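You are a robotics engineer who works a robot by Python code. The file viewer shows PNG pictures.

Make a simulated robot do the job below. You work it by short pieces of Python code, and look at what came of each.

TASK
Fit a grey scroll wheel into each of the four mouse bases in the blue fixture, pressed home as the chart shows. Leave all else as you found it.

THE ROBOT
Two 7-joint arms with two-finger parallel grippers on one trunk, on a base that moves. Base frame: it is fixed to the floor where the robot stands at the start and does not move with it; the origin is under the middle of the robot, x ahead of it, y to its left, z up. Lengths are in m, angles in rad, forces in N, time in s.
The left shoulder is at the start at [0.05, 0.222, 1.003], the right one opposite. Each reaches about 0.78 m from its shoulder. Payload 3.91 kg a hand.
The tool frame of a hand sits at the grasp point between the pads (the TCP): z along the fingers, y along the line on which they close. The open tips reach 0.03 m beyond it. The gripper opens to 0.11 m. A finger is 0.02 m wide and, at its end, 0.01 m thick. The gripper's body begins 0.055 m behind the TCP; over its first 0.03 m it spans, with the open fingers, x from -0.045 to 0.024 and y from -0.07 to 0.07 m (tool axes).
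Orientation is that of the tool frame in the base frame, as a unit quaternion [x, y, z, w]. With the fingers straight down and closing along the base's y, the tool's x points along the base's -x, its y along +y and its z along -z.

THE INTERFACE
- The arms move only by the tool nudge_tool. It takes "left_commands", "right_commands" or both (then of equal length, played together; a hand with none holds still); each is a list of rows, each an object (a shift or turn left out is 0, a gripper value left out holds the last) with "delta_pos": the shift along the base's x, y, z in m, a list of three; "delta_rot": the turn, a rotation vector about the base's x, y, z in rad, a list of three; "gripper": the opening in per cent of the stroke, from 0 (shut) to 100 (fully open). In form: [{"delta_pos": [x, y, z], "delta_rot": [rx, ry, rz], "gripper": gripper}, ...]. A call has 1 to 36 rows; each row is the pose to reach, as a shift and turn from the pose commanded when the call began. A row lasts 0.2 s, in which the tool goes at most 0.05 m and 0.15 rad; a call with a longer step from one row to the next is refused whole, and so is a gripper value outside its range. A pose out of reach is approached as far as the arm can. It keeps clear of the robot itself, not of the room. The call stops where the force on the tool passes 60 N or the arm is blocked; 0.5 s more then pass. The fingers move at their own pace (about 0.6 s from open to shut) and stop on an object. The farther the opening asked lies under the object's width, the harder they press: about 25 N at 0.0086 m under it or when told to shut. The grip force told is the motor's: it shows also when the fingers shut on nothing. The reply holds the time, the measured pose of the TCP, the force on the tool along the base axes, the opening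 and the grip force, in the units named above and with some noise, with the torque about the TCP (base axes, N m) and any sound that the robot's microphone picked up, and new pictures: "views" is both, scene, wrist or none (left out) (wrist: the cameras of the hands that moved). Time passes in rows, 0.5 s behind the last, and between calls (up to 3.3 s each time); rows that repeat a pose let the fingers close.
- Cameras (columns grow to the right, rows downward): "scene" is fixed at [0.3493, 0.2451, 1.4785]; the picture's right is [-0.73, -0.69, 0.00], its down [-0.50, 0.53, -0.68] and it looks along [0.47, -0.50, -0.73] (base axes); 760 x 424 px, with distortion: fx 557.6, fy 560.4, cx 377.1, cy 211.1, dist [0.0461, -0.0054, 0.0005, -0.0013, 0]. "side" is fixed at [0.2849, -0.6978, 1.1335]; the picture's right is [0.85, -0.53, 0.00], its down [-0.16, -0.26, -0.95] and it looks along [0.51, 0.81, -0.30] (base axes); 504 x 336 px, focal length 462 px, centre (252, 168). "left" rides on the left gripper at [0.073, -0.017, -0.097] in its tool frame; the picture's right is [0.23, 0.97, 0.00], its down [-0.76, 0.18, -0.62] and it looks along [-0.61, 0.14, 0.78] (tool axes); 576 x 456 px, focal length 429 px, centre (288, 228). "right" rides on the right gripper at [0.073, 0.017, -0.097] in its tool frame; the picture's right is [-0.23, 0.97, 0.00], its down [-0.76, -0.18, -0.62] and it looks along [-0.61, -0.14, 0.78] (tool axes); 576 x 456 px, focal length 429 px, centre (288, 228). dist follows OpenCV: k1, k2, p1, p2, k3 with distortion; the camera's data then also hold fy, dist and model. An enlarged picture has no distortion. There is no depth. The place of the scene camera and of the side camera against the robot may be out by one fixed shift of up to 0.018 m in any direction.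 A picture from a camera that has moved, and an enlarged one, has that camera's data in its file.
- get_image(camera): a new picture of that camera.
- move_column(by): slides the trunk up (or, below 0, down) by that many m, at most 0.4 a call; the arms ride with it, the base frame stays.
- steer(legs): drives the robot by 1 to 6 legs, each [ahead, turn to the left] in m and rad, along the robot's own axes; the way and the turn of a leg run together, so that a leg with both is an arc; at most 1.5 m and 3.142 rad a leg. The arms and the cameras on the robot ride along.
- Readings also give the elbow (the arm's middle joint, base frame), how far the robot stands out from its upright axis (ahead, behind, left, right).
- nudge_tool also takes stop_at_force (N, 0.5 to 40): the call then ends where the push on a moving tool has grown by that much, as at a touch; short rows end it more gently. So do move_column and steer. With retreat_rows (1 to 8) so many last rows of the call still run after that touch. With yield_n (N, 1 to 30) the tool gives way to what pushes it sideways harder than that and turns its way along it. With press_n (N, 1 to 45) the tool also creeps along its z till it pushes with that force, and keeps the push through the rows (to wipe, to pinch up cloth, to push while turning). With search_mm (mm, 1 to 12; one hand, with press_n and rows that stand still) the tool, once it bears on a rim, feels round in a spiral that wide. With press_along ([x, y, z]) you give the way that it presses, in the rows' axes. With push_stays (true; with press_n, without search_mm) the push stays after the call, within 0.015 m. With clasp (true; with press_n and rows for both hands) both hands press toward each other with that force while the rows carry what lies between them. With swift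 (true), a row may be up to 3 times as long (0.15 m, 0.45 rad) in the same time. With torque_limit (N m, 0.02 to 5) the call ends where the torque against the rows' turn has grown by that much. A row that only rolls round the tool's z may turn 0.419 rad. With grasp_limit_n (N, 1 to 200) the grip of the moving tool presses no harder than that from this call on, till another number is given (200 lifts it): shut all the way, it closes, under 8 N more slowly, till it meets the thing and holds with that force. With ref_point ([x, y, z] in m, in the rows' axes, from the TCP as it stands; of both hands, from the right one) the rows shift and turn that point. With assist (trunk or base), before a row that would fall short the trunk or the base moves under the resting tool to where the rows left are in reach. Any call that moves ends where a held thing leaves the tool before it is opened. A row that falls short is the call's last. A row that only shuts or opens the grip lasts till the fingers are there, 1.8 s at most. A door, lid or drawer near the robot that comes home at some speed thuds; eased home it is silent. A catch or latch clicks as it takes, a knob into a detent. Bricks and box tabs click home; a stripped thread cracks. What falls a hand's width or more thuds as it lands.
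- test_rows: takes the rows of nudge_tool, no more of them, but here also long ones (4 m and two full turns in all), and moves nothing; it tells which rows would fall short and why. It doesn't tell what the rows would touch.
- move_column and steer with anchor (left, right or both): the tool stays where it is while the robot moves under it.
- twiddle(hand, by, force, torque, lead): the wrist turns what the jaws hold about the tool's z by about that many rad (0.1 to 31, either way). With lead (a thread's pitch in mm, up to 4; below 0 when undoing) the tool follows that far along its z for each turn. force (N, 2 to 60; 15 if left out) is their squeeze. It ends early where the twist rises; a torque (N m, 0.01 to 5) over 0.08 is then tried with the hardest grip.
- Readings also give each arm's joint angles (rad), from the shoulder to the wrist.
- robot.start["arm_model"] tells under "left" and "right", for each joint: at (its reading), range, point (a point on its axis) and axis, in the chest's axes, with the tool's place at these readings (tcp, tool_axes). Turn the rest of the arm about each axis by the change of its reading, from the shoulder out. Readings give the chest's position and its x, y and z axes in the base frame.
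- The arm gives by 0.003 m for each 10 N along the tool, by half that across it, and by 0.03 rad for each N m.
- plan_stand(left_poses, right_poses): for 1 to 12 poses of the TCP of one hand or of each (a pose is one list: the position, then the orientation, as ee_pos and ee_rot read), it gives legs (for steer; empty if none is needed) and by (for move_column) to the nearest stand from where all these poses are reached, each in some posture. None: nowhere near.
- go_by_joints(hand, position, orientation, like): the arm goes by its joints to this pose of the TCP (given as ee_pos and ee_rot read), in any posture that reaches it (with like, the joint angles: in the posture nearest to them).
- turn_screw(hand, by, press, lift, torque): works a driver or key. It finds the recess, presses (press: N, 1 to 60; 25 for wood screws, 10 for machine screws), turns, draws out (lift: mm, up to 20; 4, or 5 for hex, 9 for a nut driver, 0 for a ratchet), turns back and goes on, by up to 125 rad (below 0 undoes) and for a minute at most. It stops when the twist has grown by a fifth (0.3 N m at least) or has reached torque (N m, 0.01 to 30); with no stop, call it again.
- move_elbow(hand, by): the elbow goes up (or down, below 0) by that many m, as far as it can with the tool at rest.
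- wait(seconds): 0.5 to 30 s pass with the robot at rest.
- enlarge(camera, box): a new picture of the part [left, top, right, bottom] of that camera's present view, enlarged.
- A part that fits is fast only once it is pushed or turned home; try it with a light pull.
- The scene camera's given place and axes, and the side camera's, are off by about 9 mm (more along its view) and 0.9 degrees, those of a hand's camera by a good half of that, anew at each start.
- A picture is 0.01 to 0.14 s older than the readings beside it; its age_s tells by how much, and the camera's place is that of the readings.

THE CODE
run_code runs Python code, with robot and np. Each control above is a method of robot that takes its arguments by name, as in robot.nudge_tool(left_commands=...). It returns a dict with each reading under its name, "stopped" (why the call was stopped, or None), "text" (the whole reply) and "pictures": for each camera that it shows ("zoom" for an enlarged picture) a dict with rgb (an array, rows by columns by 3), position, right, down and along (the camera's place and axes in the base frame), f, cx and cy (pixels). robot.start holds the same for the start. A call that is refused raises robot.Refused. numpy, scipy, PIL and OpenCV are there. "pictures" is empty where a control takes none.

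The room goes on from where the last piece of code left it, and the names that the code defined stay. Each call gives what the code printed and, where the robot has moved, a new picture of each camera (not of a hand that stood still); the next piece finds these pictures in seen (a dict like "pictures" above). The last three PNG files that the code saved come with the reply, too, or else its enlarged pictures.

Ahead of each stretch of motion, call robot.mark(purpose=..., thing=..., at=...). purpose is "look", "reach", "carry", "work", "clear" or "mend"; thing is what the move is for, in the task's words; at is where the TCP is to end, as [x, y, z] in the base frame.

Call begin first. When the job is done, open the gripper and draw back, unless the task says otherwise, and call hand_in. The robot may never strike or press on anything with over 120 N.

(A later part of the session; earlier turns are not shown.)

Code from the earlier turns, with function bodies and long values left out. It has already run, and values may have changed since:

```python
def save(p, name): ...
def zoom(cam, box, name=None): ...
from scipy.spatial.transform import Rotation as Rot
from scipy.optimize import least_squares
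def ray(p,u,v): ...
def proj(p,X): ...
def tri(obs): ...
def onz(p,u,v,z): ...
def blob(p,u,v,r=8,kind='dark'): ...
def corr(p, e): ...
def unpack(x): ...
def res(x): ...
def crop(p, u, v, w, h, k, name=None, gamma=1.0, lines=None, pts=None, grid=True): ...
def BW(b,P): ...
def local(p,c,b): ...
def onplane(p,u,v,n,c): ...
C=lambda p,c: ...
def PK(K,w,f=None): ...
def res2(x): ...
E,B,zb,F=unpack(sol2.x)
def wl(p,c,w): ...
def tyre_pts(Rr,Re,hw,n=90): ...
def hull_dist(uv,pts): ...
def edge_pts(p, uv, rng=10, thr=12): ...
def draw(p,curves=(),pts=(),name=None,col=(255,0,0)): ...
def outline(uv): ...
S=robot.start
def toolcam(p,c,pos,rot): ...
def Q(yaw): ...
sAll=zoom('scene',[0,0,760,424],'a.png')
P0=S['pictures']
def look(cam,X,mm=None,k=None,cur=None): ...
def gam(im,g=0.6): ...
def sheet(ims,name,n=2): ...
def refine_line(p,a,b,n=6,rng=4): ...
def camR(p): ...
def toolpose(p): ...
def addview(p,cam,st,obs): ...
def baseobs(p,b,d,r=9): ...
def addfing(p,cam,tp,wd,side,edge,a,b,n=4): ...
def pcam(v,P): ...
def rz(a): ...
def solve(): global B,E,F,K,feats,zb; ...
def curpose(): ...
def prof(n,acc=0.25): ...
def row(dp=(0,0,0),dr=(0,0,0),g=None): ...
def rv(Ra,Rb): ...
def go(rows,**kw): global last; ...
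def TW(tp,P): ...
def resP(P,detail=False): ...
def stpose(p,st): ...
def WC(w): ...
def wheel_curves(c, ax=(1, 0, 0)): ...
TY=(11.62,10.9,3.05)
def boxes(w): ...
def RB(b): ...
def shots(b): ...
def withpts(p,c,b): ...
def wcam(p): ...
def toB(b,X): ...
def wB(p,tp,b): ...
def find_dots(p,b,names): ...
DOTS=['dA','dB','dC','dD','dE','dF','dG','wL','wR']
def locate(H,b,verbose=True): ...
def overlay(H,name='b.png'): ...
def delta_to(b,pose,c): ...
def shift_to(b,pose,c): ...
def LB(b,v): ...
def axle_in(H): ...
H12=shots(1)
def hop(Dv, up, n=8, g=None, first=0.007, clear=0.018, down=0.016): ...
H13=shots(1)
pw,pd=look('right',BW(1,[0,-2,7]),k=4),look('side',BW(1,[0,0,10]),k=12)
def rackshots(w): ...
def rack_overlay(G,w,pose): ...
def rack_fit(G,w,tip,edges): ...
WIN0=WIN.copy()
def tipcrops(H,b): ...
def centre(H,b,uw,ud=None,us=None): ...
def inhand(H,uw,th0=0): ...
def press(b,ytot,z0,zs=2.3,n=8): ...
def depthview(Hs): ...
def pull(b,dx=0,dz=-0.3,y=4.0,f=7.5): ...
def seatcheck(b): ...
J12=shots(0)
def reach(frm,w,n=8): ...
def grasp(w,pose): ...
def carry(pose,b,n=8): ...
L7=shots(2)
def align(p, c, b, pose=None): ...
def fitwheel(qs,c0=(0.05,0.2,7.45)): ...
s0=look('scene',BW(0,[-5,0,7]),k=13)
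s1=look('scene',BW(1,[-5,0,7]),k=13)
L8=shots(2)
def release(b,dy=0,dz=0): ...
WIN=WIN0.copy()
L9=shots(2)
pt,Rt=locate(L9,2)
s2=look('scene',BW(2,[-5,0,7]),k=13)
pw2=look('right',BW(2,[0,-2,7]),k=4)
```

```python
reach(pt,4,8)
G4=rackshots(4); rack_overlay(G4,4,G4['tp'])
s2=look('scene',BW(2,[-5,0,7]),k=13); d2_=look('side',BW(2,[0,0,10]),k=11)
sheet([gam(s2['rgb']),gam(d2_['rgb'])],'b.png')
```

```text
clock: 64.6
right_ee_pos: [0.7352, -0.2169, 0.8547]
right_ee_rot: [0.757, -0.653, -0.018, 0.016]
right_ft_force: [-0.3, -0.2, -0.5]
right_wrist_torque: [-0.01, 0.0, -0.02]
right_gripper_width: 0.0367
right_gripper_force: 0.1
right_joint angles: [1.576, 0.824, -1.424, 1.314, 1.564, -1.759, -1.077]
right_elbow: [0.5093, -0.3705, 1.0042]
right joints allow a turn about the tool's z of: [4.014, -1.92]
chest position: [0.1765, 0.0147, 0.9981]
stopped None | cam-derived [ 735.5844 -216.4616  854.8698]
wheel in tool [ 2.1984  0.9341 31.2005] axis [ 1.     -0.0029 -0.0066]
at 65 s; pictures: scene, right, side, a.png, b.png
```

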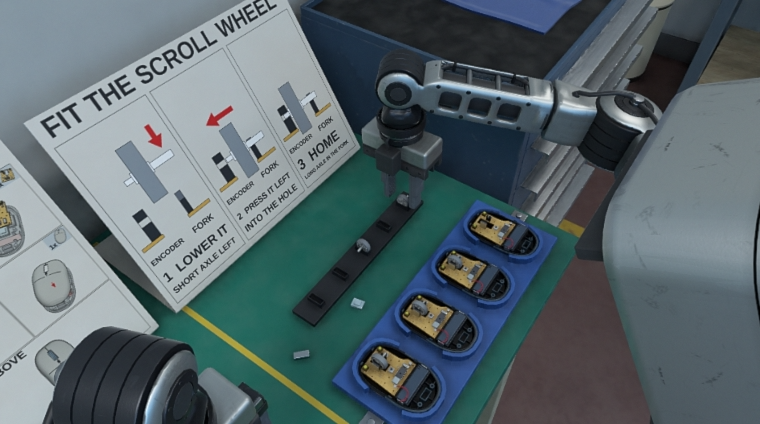

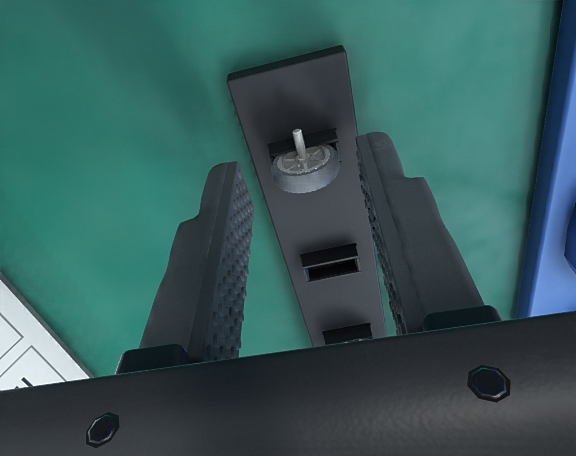

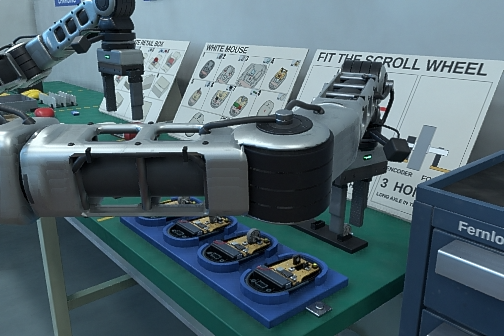

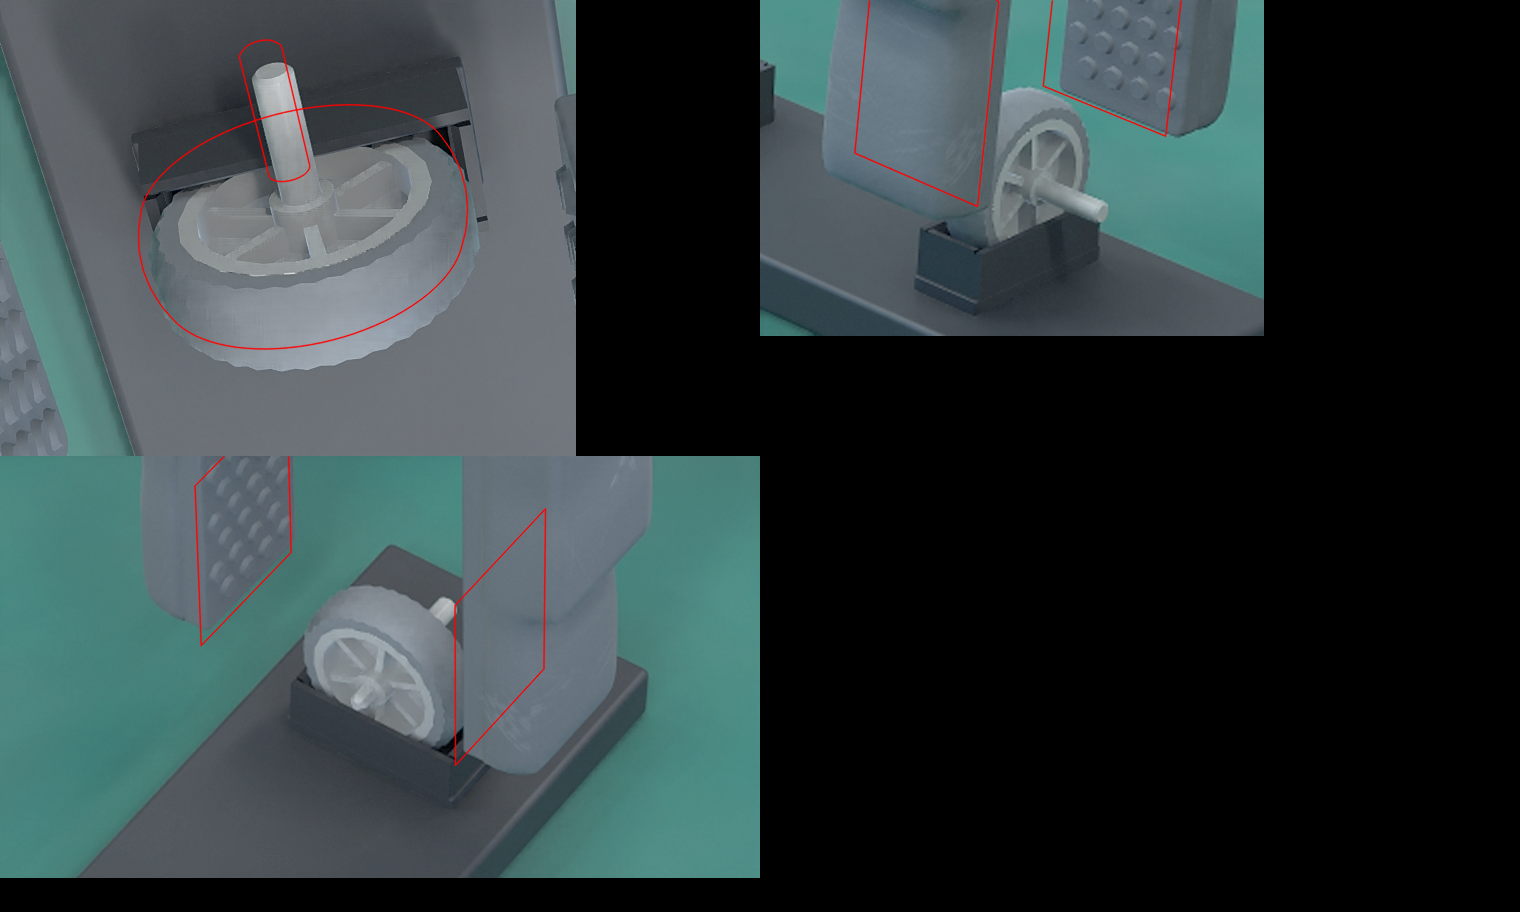

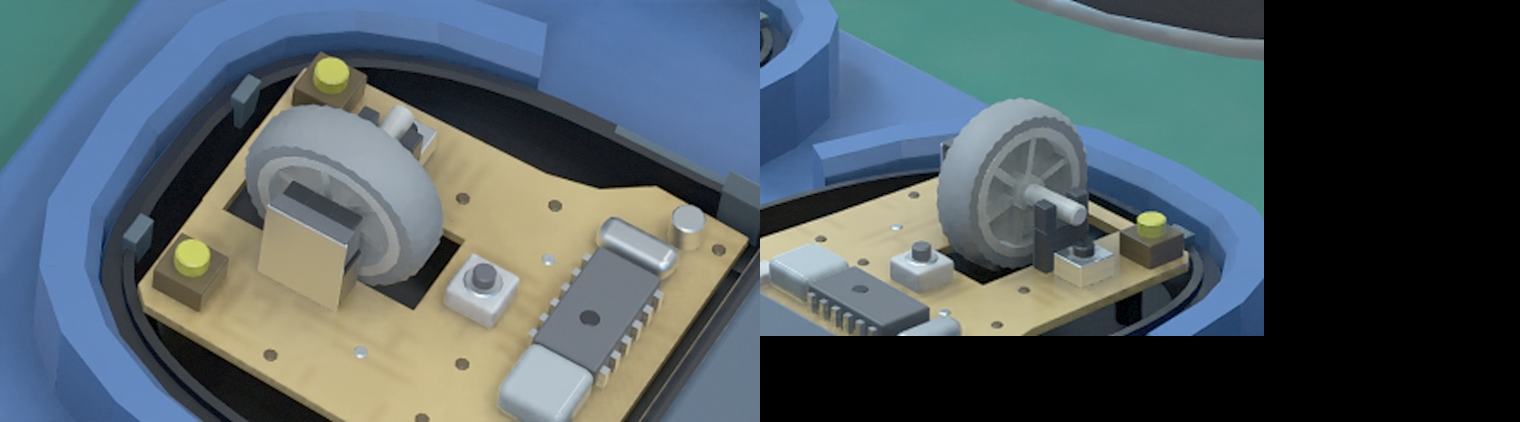

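```python
def basefit(b,views):
    # views: (pic, cam, pose); refit the base's x, y, yaw from the fixed cameras
    ob=[]
    for p,c,_ in views:
        if c=='right': continue
        q=C(p,c)
        for f in DOTS:
            X=BW(b,F[f]*1000); uv=proj(q,X); r=int(q['f']*0.0008/((X-q['position'])@q['along'])*1.7)+2
            z=blob(p,uv[0]-.5,uv[1]-.5,r=r,kind='dark' if f[0]=='d' else 'white')
            if z and np.hypot(*(np.array(z)+.5-uv))<5: ob.append((q,f,np.array(z)+.5))
    s=least_squares(lambda x:np.concatenate([proj(q,np.r_[x[:2],zb]+rz(x[2])@F[f])-u for q,f,u in ob]),B[b].copy(),x_scale=0.001,loss='soft_l1')
    print('base shift',(s.x-B0[b])*1000,'rms',np.sqrt((s.fun**2).mean()),len(ob)); B[b]=s.x
B0=B.copy(); B=B.copy()
def final(b,views,name,c0=(0.05,0.7,7.5)):
    basefit(b,views)
    sheet(fitwheel([align(p,c,b,ps) for p,c,ps in views],c0),name)
final(2,[(s2,'scene',None),(d2_,'side',None)],'b.png')
pose=rack_fit(G4,4,(273,70.5),[('d',-1,'tip',0,(312,96),(412,135)),('d',-1,'far',-1,(309,5),(300,75)),('s',-1,'tip',0,(210,171),(292,86))])
pose=grasp(4,pose)
G5=rackshots(4); rack_overlay(G5,4,pose)
```

```text
base shift [-0.0257  0.2129  7.4869] rms 0.13835766812058517 12
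scene 7 [-0.0217  0.0815] [0.0933 0.1145]
side 5 [0.1282 0.1303] [0.146  0.1056]
wheel centre [0.0847 0.878  7.69  ]
[ 0.   0.3 -0.  -0.1  0.1 -0.5 -0.4 -0.4  0.4  0.4  0.2  0.5 -1.  -0.2]
[-1.8942  0.3844 -6.0326]
clock: 65.7
right_ee_pos: [0.7331, -0.216, 0.8497]
right_ee_rot: [0.757, -0.653, -0.018, 0.016]
right_ft_force: [-0.8, -0.7, -0.2]
right_mean force: [0.04, -0.31, -0.16]
right_wrist_torque: [-0.01, -0.02, -0.01]
right_gripper_width: 0.0217
right_gripper_force: 25.7
right_joint angles: [1.566, 0.833, -1.424, 1.335, 1.562, -1.749, -1.066]
right_elbow: [0.5021, -0.3703, 1.0006]
right joints allow a turn about the tool's z of: [4.014, -1.92]
chest position: [0.1765, 0.0147, 0.9981]
stopped None | cam-derived [ 733.3036 -217.5802  850.6049]
wheel in tool [ 1.1993 -0.0452 24.8501] axis [ 1.     -0.0029 -0.0066]
at 66 s; pictures: scene, right, side, b.png, a.png
```

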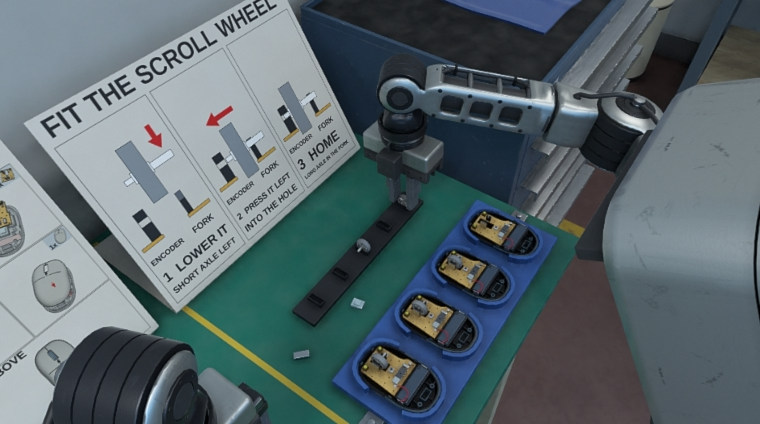

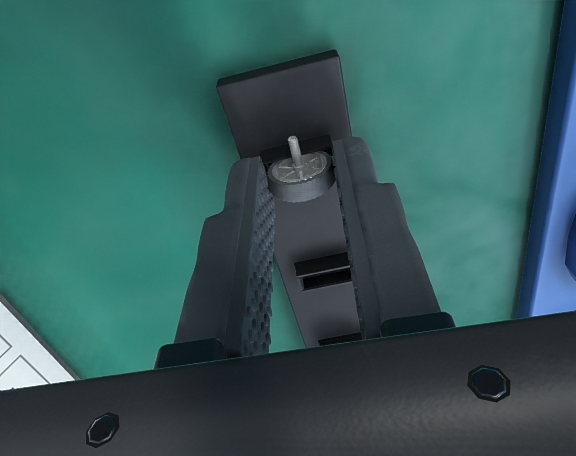

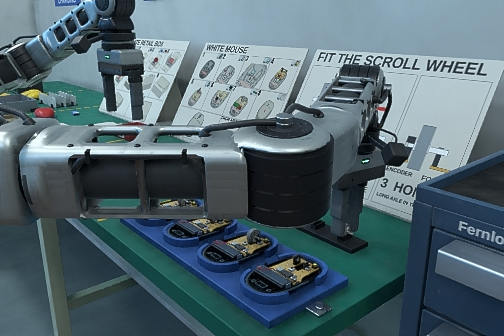

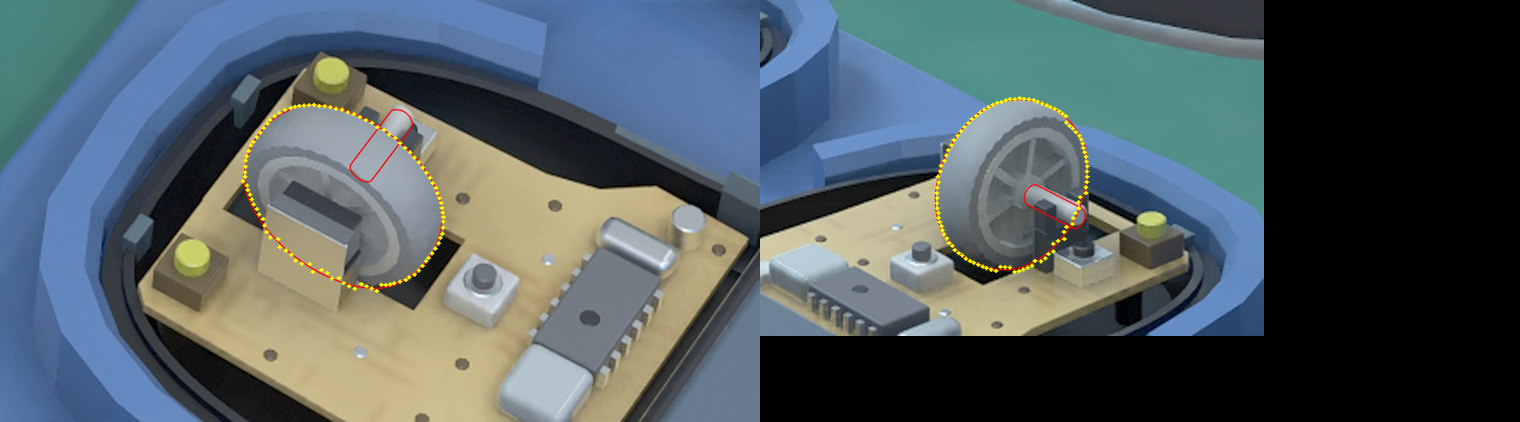

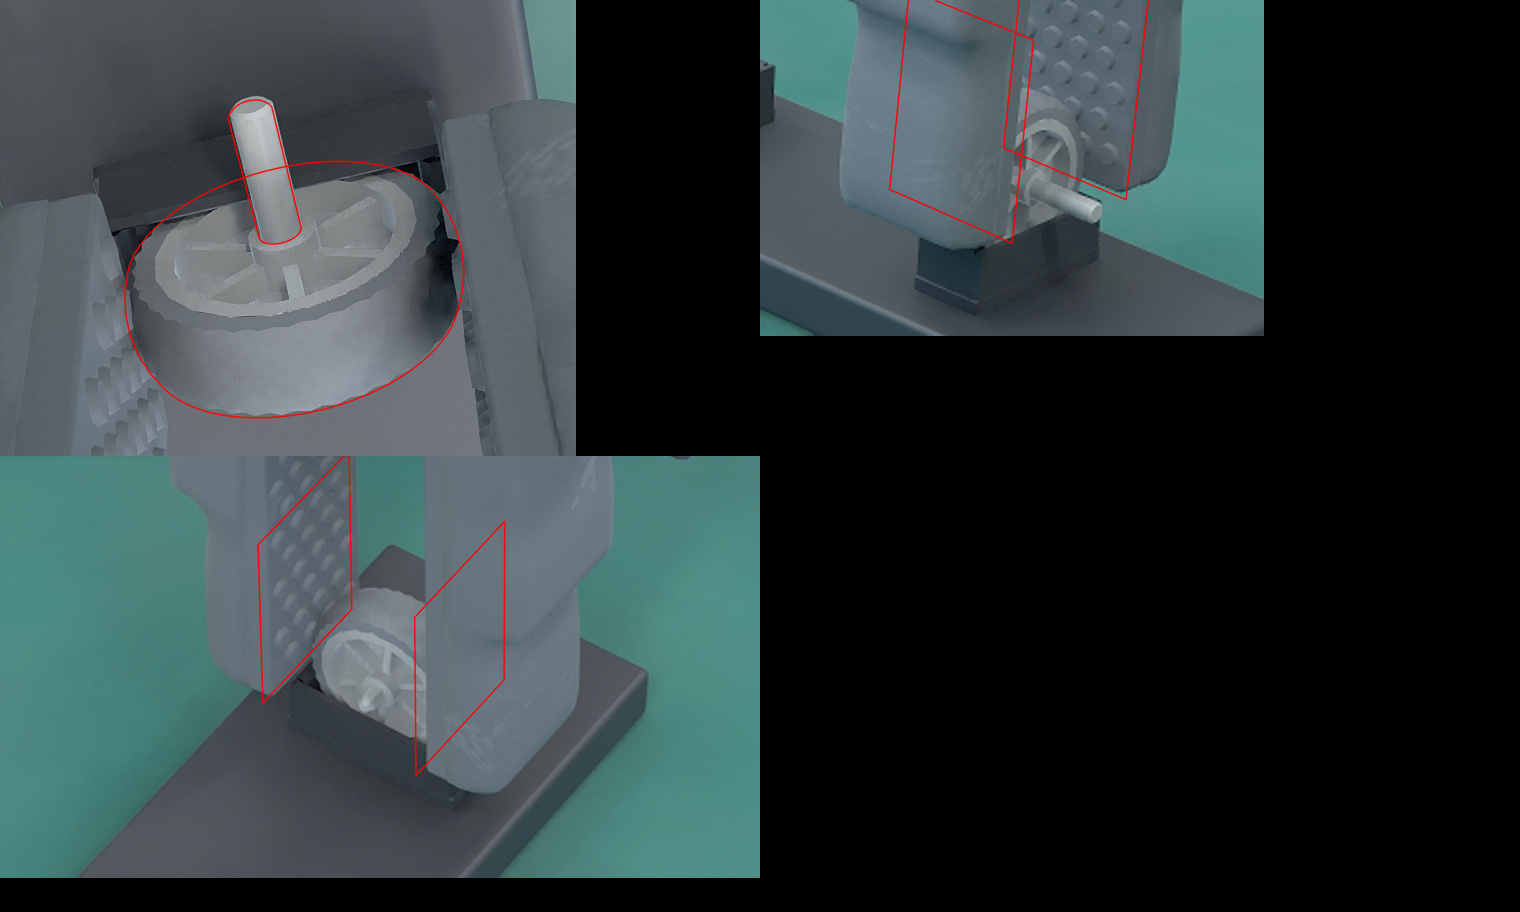

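```python
sc,sd_=C(sAll,'scene'),C(P0['side'],'side')
Xc,e=tri([(sc,531,95),(sd_,413,184)]); print('cabinet corner in base-4 frame',toB(3,Xc),Xc,e)
print('cabinet back',toB(3,onz(sc,301,5,Xc[2])))
pc=zoom('side',[340,50,460,180],'a.png'); ps_=zoom('scene',[480,40,640,230],'b.png')
Rt0=Rot.from_quat(S['right_ee_rot']).as_matrix()
for uv in[(735,308),(727,280)]:
    for z in(1.05,1.065,1.08): print(uv,z,Rt0.T@(onz(sc,*uv,z)-S['right_ee_pos'])*1000)
q=C(seen['side'],'side')
for uv in[(411,148),(405,138),(392,105)]:
    for y in (0,20): 
        X=onplane(q,*uv,pose[1][:,1],pose[1][:,1]@pose[0]+y/1000); print(uv,pose[1].T@(X-pose[0])*1000)
```

```text
cabinet corner in base-4 frame [  19.6398 -135.5559  147.5517] [ 0.6476 -0.4001  0.9725] [0.0009, 0.0009]
cabinet back [ 477.1921 -146.2882  147.5517]
(735, 308) 1.05 [107.167   -7.3045 -92.2145]
(735, 308) 1.065 [ 105.7047    7.0138 -107.2116]
(735, 308) 1.08 [ 104.2425   21.332  -122.2087]
(727, 280) 1.05 [ 90.2717 -32.6283 -92.1807]
(727, 280) 1.065 [  89.3988  -17.4268 -107.179 ]
(727, 280) 1.08 [  88.5259   -2.2252 -122.1773]
(411, 148) [  90.9341   -0.     -125.6237]
(411, 148) [ 102.3963   20.     -130.615 ]
(405, 138) [  80.3751    0.     -136.9226]
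(405, 138) [  92.2273   20.     -141.4966]
(392, 105) [  54.7843    0.     -176.8966]
(392, 105) [  67.5816   20.     -179.9942]
at 66 s; pictures: a.png, b.png
```

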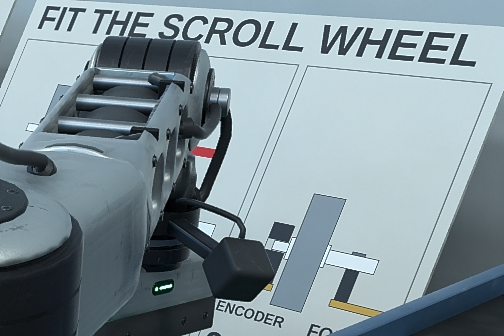

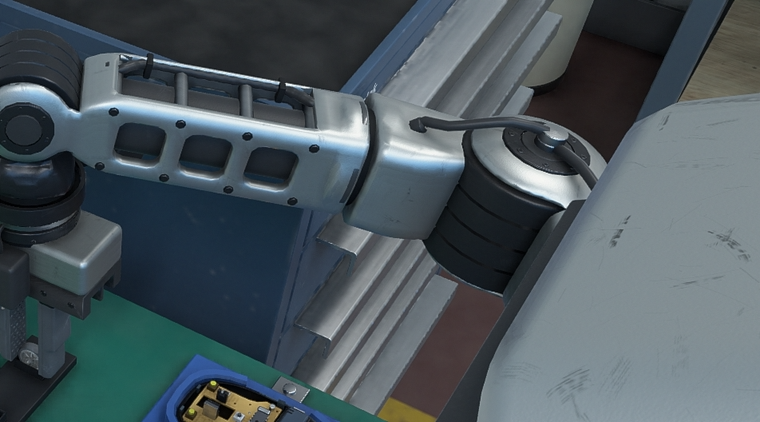

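```python
robot.mark(purpose='carry',thing='grey scroll wheel',at=[float(v) for v in BW(3,[0.1,-3.1,7.4])-RB(3)@WIN0])
rows=hop(BW(3,[2.3,-3.6,24.0])-pose[1]@WIN0-pose[0],0.018,8,first=0.004,clear=0.013,down=0.010)
t=robot.test_rows(right_commands=rows)['text'];print(t)
if 'every row' in t:
    go(rows)
    WIN=WIN0+[0,0,0.0004]
    M1=shots(3); locate(M1,3); overlay(M1); tipcrops(M1,3)
```

```text
every row is in reach
clock: 68.4
right_ee_pos: [0.6108, -0.2705, 0.8753]
right_ee_rot: [0.757, -0.653, -0.018, 0.016]
right_ft_force: [0.1, 0.7, 1.6]
right_wrist_torque: [0.01, 0.01, 0.01]
right_gripper_width: 0.0217
right_gripper_force: 24.8
right_joint angles: [1.616, 1.26, -1.389, 1.899, 1.691, -1.813, -0.915]
right_elbow: [0.4116, -0.4546, 1.005]
right joints allow a turn about the tool's z of: [3.84, -2.094]
chest position: [0.1778, 0.0132, 0.9946]
stopped None | cam-derived [ 610.2377 -271.4545  874.1205]
[(3, 'dA'), (3, 'dB'), (3, 'dA'), (3, 'dB'), (3, 'dC'), (3, 'dG'), (3, 'wR')] res [-0.2 -0.   0.   0.1 -0.1 -0.  -0.1  0.1  0.  -0.   0.  -0.   0.5 -0.1  0.1 -0.3  0.6 -0.   0.   0. ]
wheel centre in base [ 0.5087 -4.323  24.7706] rot err [-0.0047  0.0023  0.0028]
at 68 s; pictures: scene, right, side, b.png, a.png
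```

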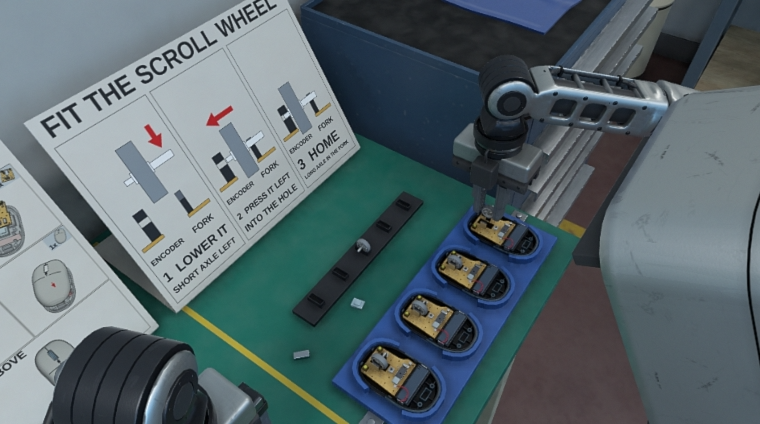

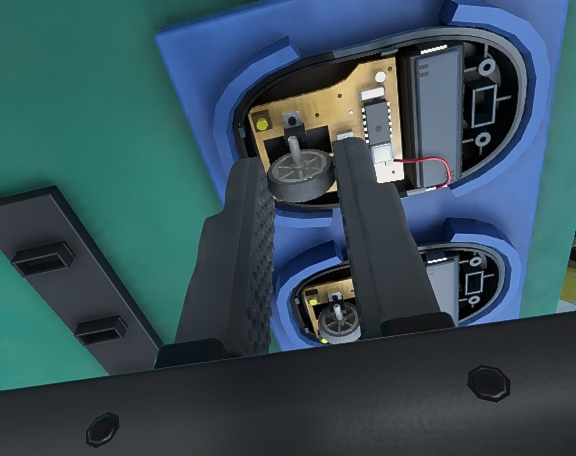

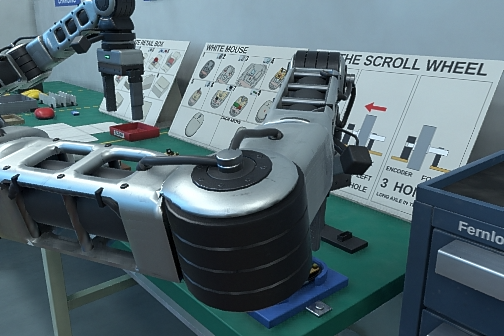

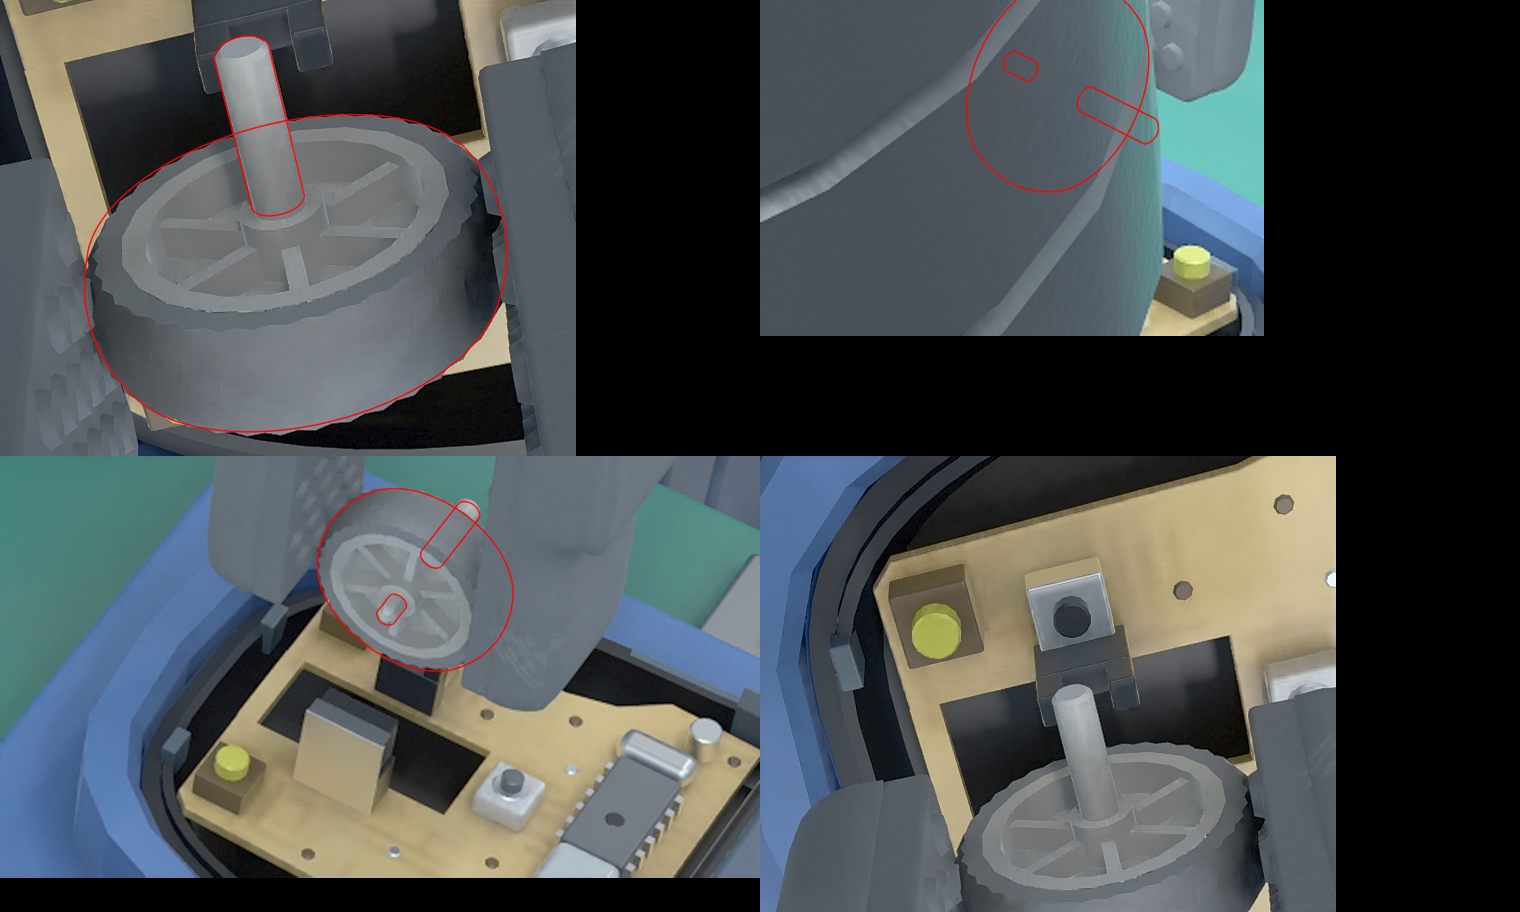

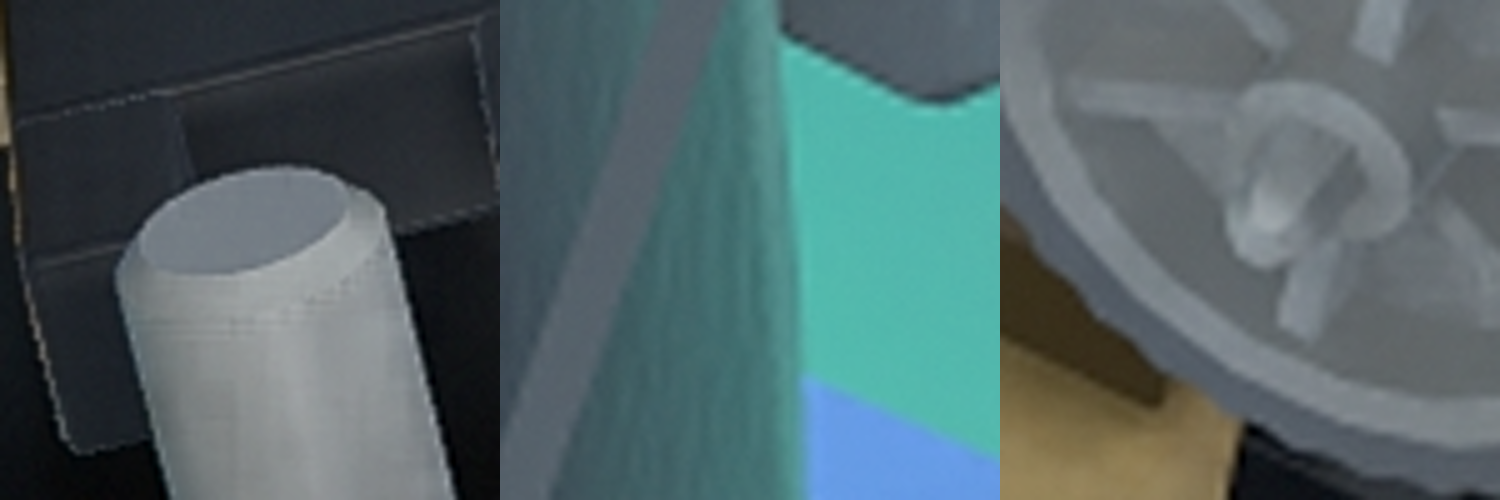

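```python
UW=(244,221)
X=centre(M1,3,UW,None,(255,246))
WIN=np.array([1.25,0.02,25.25])/1000
D=LB(3,np.array([0.07,-3.1,13.5])-X); print(D*1000)
go([row(D*[min(1,s*2.5),min(1,s*2.5),s]) for s in(0.3,0.72,1)],stop_at_force=3)
M2=shots(3); locate(M2,3); overlay(M2); tipcrops(M2,3)
```

```text
pair (array([ 0.5244, -4.3553, 24.8181]), [0.0602, 0.0602])
centre [ 0.5244 -4.3553 24.8181] [0.0602, 0.0602] in tool [ 1.2321 -0.0634 25.3017] axis [-0.0028 -1.     -0.0047]
[ -0.6347   1.1745 -11.3181]
clock: 69.9
right_ee_pos: [0.6106, -0.2694, 0.8641]
right_ee_rot: [0.757, -0.653, -0.018, 0.016]
right_ft_force: [0.0, -0.7, 0.4]
right_wrist_torque: [-0.01, 0.02, -0.01]
right_gripper_width: 0.0217
right_gripper_force: 25.1
right_joint angles: [1.593, 1.267, -1.396, 1.908, 1.677, -1.789, -0.915]
right_elbow: [0.4066, -0.4535, 1.0015]
right joints allow a turn about the tool's z of: [3.84, -2.094]
chest position: [0.1778, 0.0132, 0.9946]
stopped None | cam-derived [ 610.0293 -270.3486  864.9263]
[(3, 'dA'), (3, 'dB'), (3, 'wL'), (3, 'dA'), (3, 'dB'), (3, 'dC'), (3, 'wL'), (3, 'wR')] res [-0.5  0.3  0.2  0.3 -0.1 -0.8 -0.4  0.1  0.2  0.2  0.5 -0.2 -0.1 -0.1  0.4 -0.1 -0.2 -0.8 -0.  -0.5  0.1 -0.1]
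wheel centre in base [-0.1762 -3.9763 14.6438] rot err [-0.0041  0.0026  0.0036]
at 70 s; pictures: scene, right, side, b.png, a.png
```

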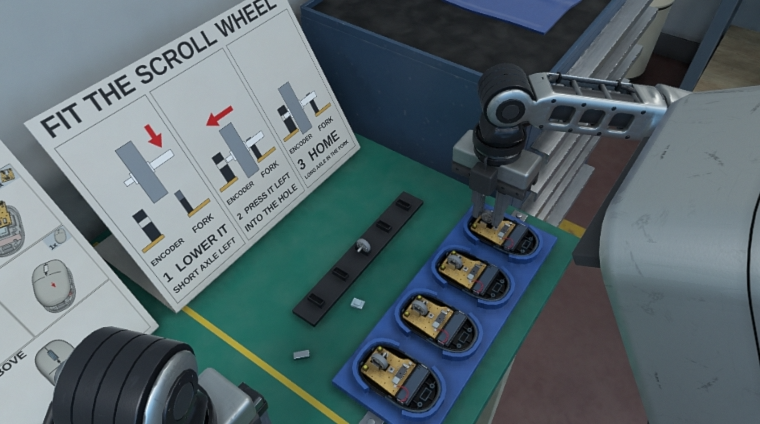

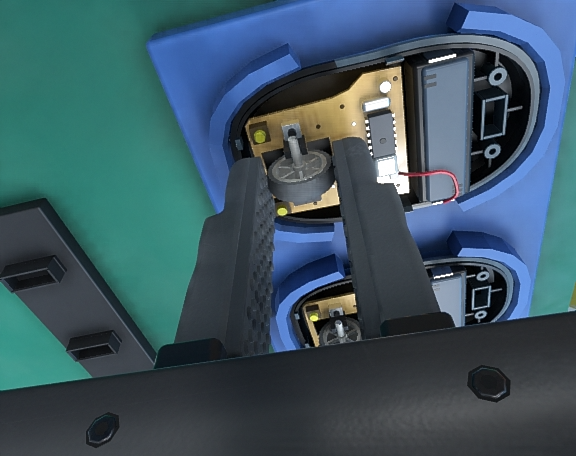

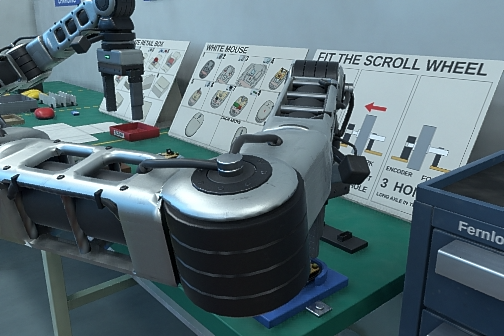

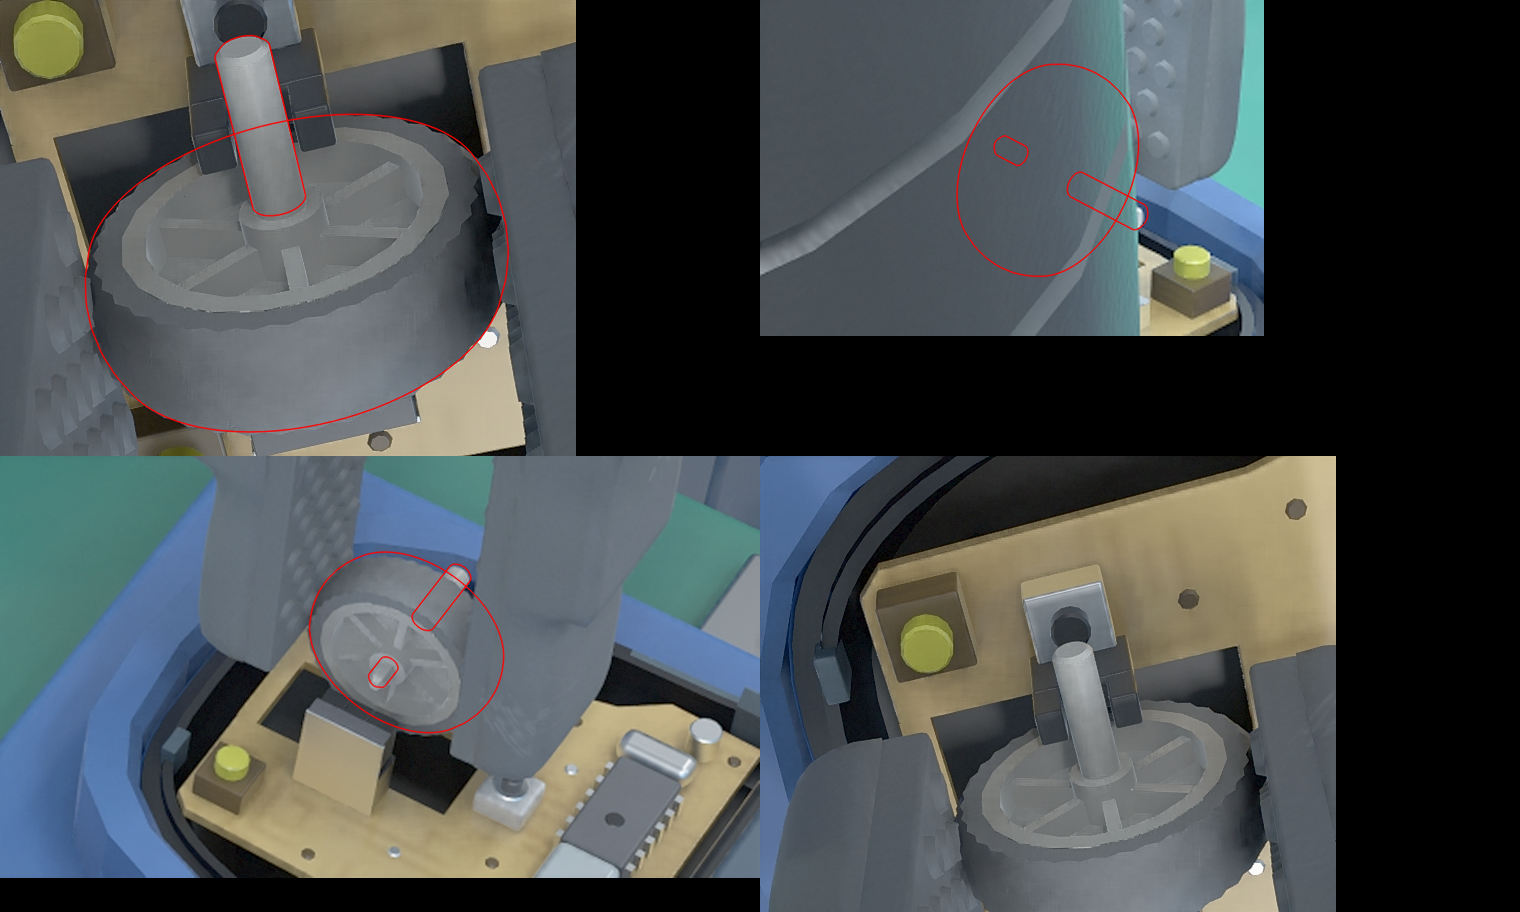

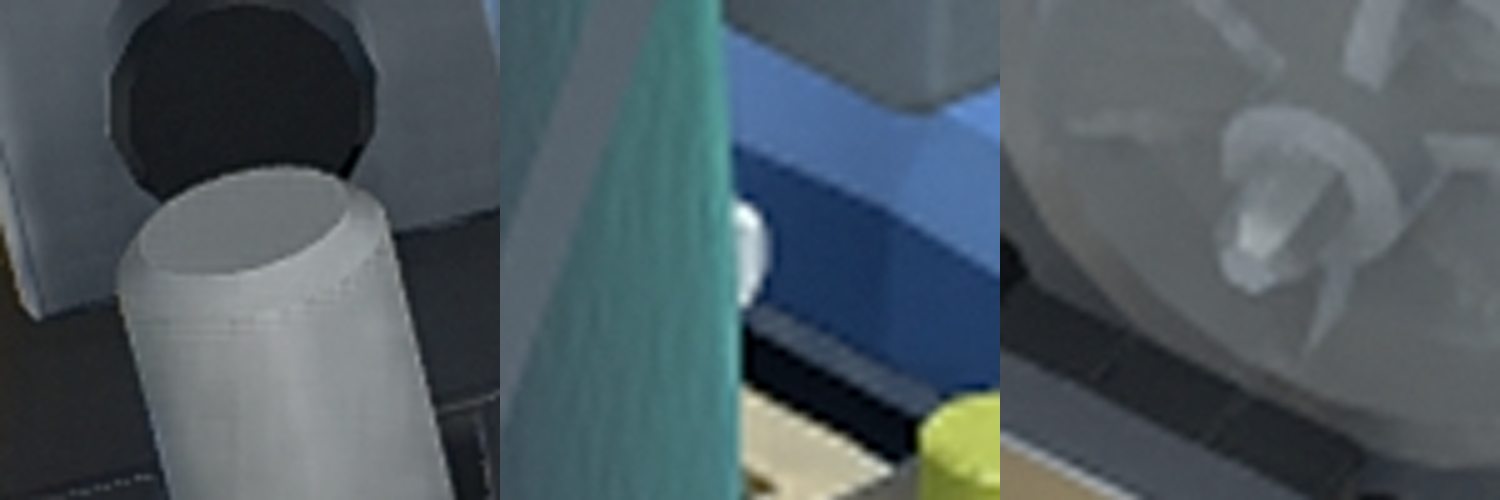

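```python
X=centre(M2,3,UW,None,(246,271))
D=LB(3,np.array([0.0,-3.1,7.6])-X); print(D*1000)
go([row(D*[1,1,s]) for s in(0.22,0.52,0.8,1)],stop_at_force=2.5)
M3=shots(3); locate(M3,3); overlay(M3)
```

```text
pair (array([-0.1446, -3.7084, 14.0409]), [0.0209, 0.0209])
centre [-0.1446 -3.7084 14.0409] [0.0209, 0.0209] in tool [ 0.9845 -0.0406 25.8517] axis [-0.0036 -1.     -0.0041]
[ 0.0532  0.6231 -6.4409]
clock: 71.1
right_ee_pos: [0.6096, -0.2697, 0.8585]
right_ee_rot: [0.757, -0.653, -0.018, 0.016]
right_ft_force: [0.5, 0.1, 1.5]
right_wrist_torque: [0.0, 0.0, 0.0]
right_gripper_width: 0.0217
right_gripper_force: 25.1
right_joint angles: [1.58, 1.269, -1.403, 1.915, 1.667, -1.772, -0.913]
right_elbow: [0.4086, -0.4574, 1.0009]
right joints allow a turn about the tool's z of: [3.84, -2.094]
chest position: [0.1778, 0.0132, 0.9947]
stopped None | cam-derived [ 610.083  -269.8991  857.7647]
[(3, 'dA'), (3, 'dB'), (3, 'wL'), (3, 'dA'), (3, 'dB'), (3, 'dC'), (3, 'dG'), (3, 'wL'), (3, 'wR')] res [-0.6  0.2 -0.3  0.5 -0.  -0.6 -0.2 -0.3 -0.1  0.3  0.5 -0.   0.5  0.3  0.5 -0.8  0.4  0.  -0.3 -0.6 -0.  -0.4  0.3  0.3]
wheel centre in base [-0.1864 -3.193   7.4891] rot err [-0.0048  0.0027  0.0033]
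at 71 s; pictures: scene, right, side, b.png
```

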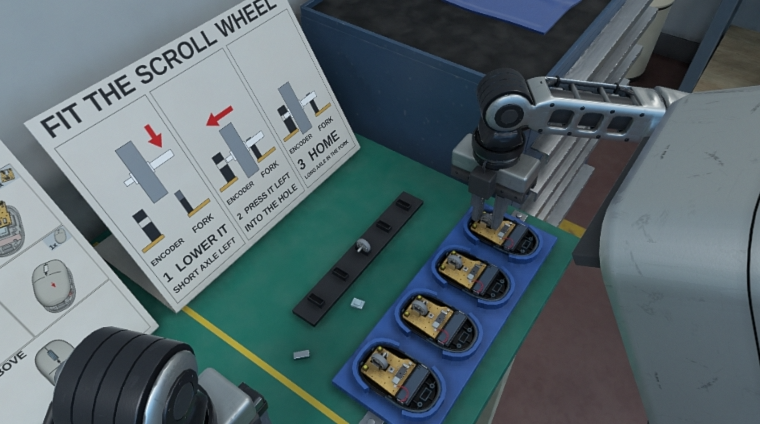

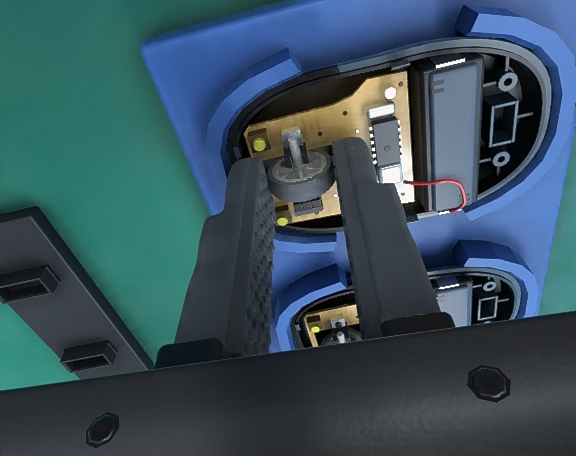

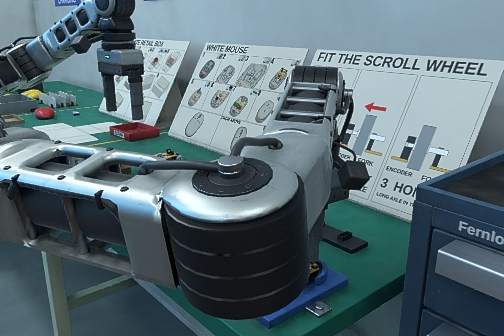

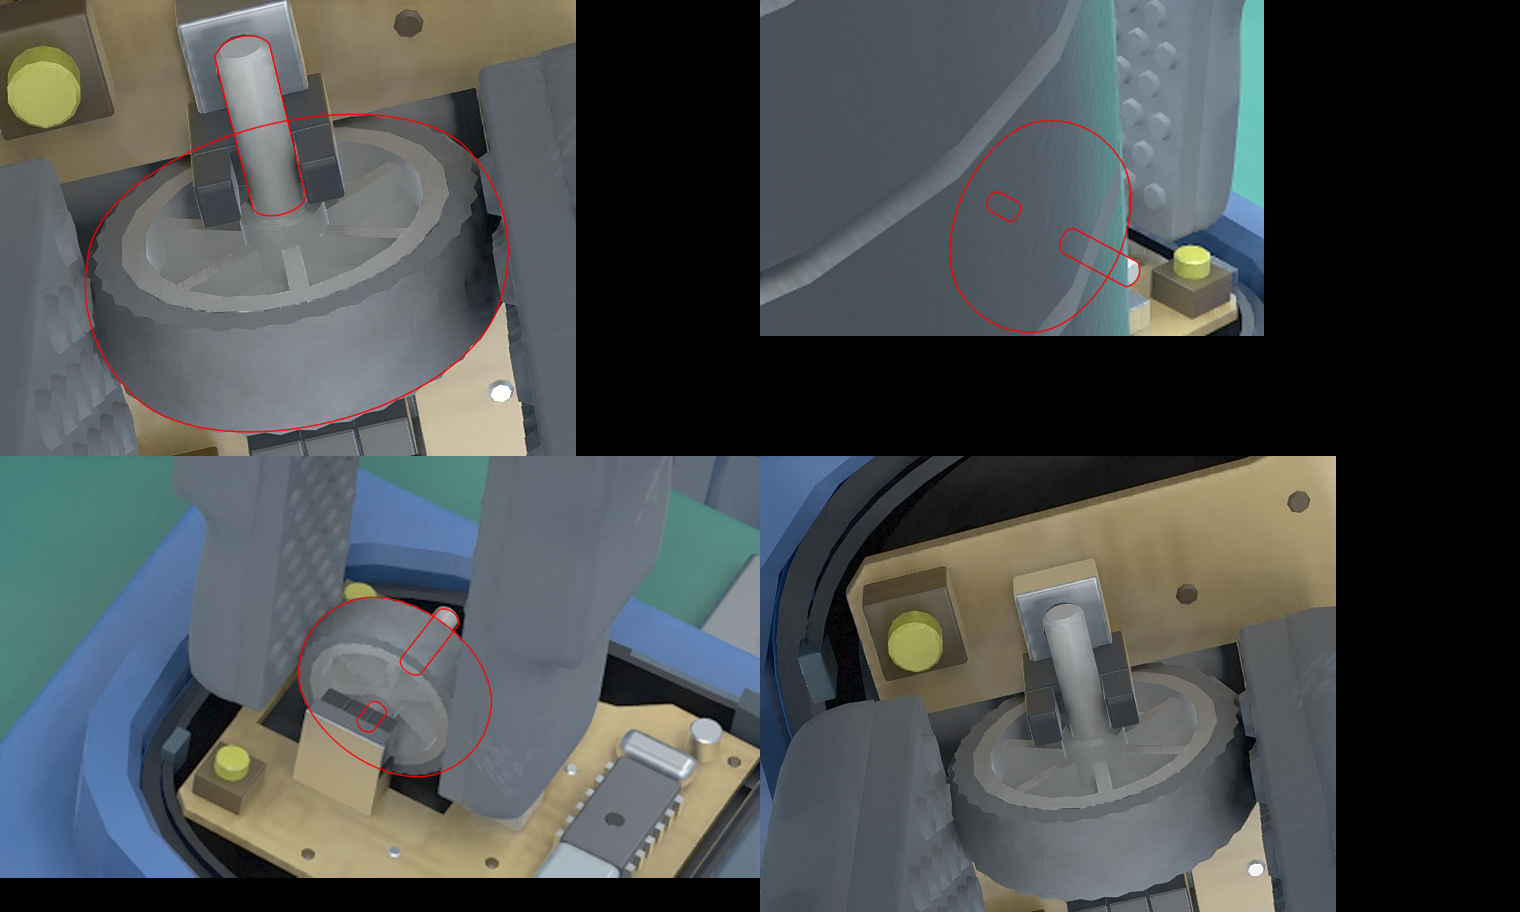

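```python
robot.mark(purpose='work',thing='grey scroll wheel',at=[float(v) for v in BW(3,[0.1,0.8,7.4])-RB(3)@WIN])
r=go([row(LB(3,v)) for v in([0.1,0.8,-0.1],[0.1,1.6,-0.1],[0.1,2.4,-0.1],[0.1,3.0,-0.1])],stop_at_force=5)
M4=shots(3); pt,Rt=locate(M4,3)
Hs=[L8,M4]
if not r['stopped'] and toB(3,pt+Rt@WIN)[1]>-1.8 and r['right_ft_force'][1]>-2.5:
    go([row(LB(3,[-0.04*i,i*1.2,-0.2*i])) for i in range(1,8)],stop_at_force=22)
    M5=shots(3); locate(M5,3); Hs.append(M5)
overlay(Hs[-1])
sheet([crop(H['w'],280,140,200,240,3,None,0.6)['rgb'] for H in Hs],'a.png',3)
```

```text
clock: 72.1
right_ee_pos: [0.6091, -0.2672, 0.8574]
right_ee_rot: [0.756, -0.654, -0.017, 0.018]
right_ft_force: [0.6, -3.4, 0.6]
right_wrist_torque: [-0.07, 0.02, 0.02]
right_gripper_width: 0.0217
right_gripper_force: 25.0
right_joint angles: [1.578, 1.262, -1.401, 1.918, 1.667, -1.773, -0.901]
right_elbow: [0.4064, -0.4551, 0.9986]
right joints allow a turn about the tool's z of: [3.84, -2.094]
chest position: [0.1778, 0.0131, 0.9946]
stopped None | cam-derived [ 609.5793 -268.5713  856.9081]
[(3, 'dA'), (3, 'wL'), (3, 'dA'), (3, 'dB'), (3, 'dC'), (3, 'dG'), (3, 'wL'), (3, 'wR')] res [-0.4 -0.3  0.4 -0.7 -0.3 -0.1  0.   0.1  0.2  0.4  0.2  0.8 -0.4 -0.   0.3  0.3 -0.1  0.2  0.7 -0.   0.4 -0.4]
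wheel centre in base [ 0.0892 -0.8313  7.7843] rot err [-0.0005  0.0022  0.0052]
at 72 s; pictures: scene, side, b.png, a.png
```

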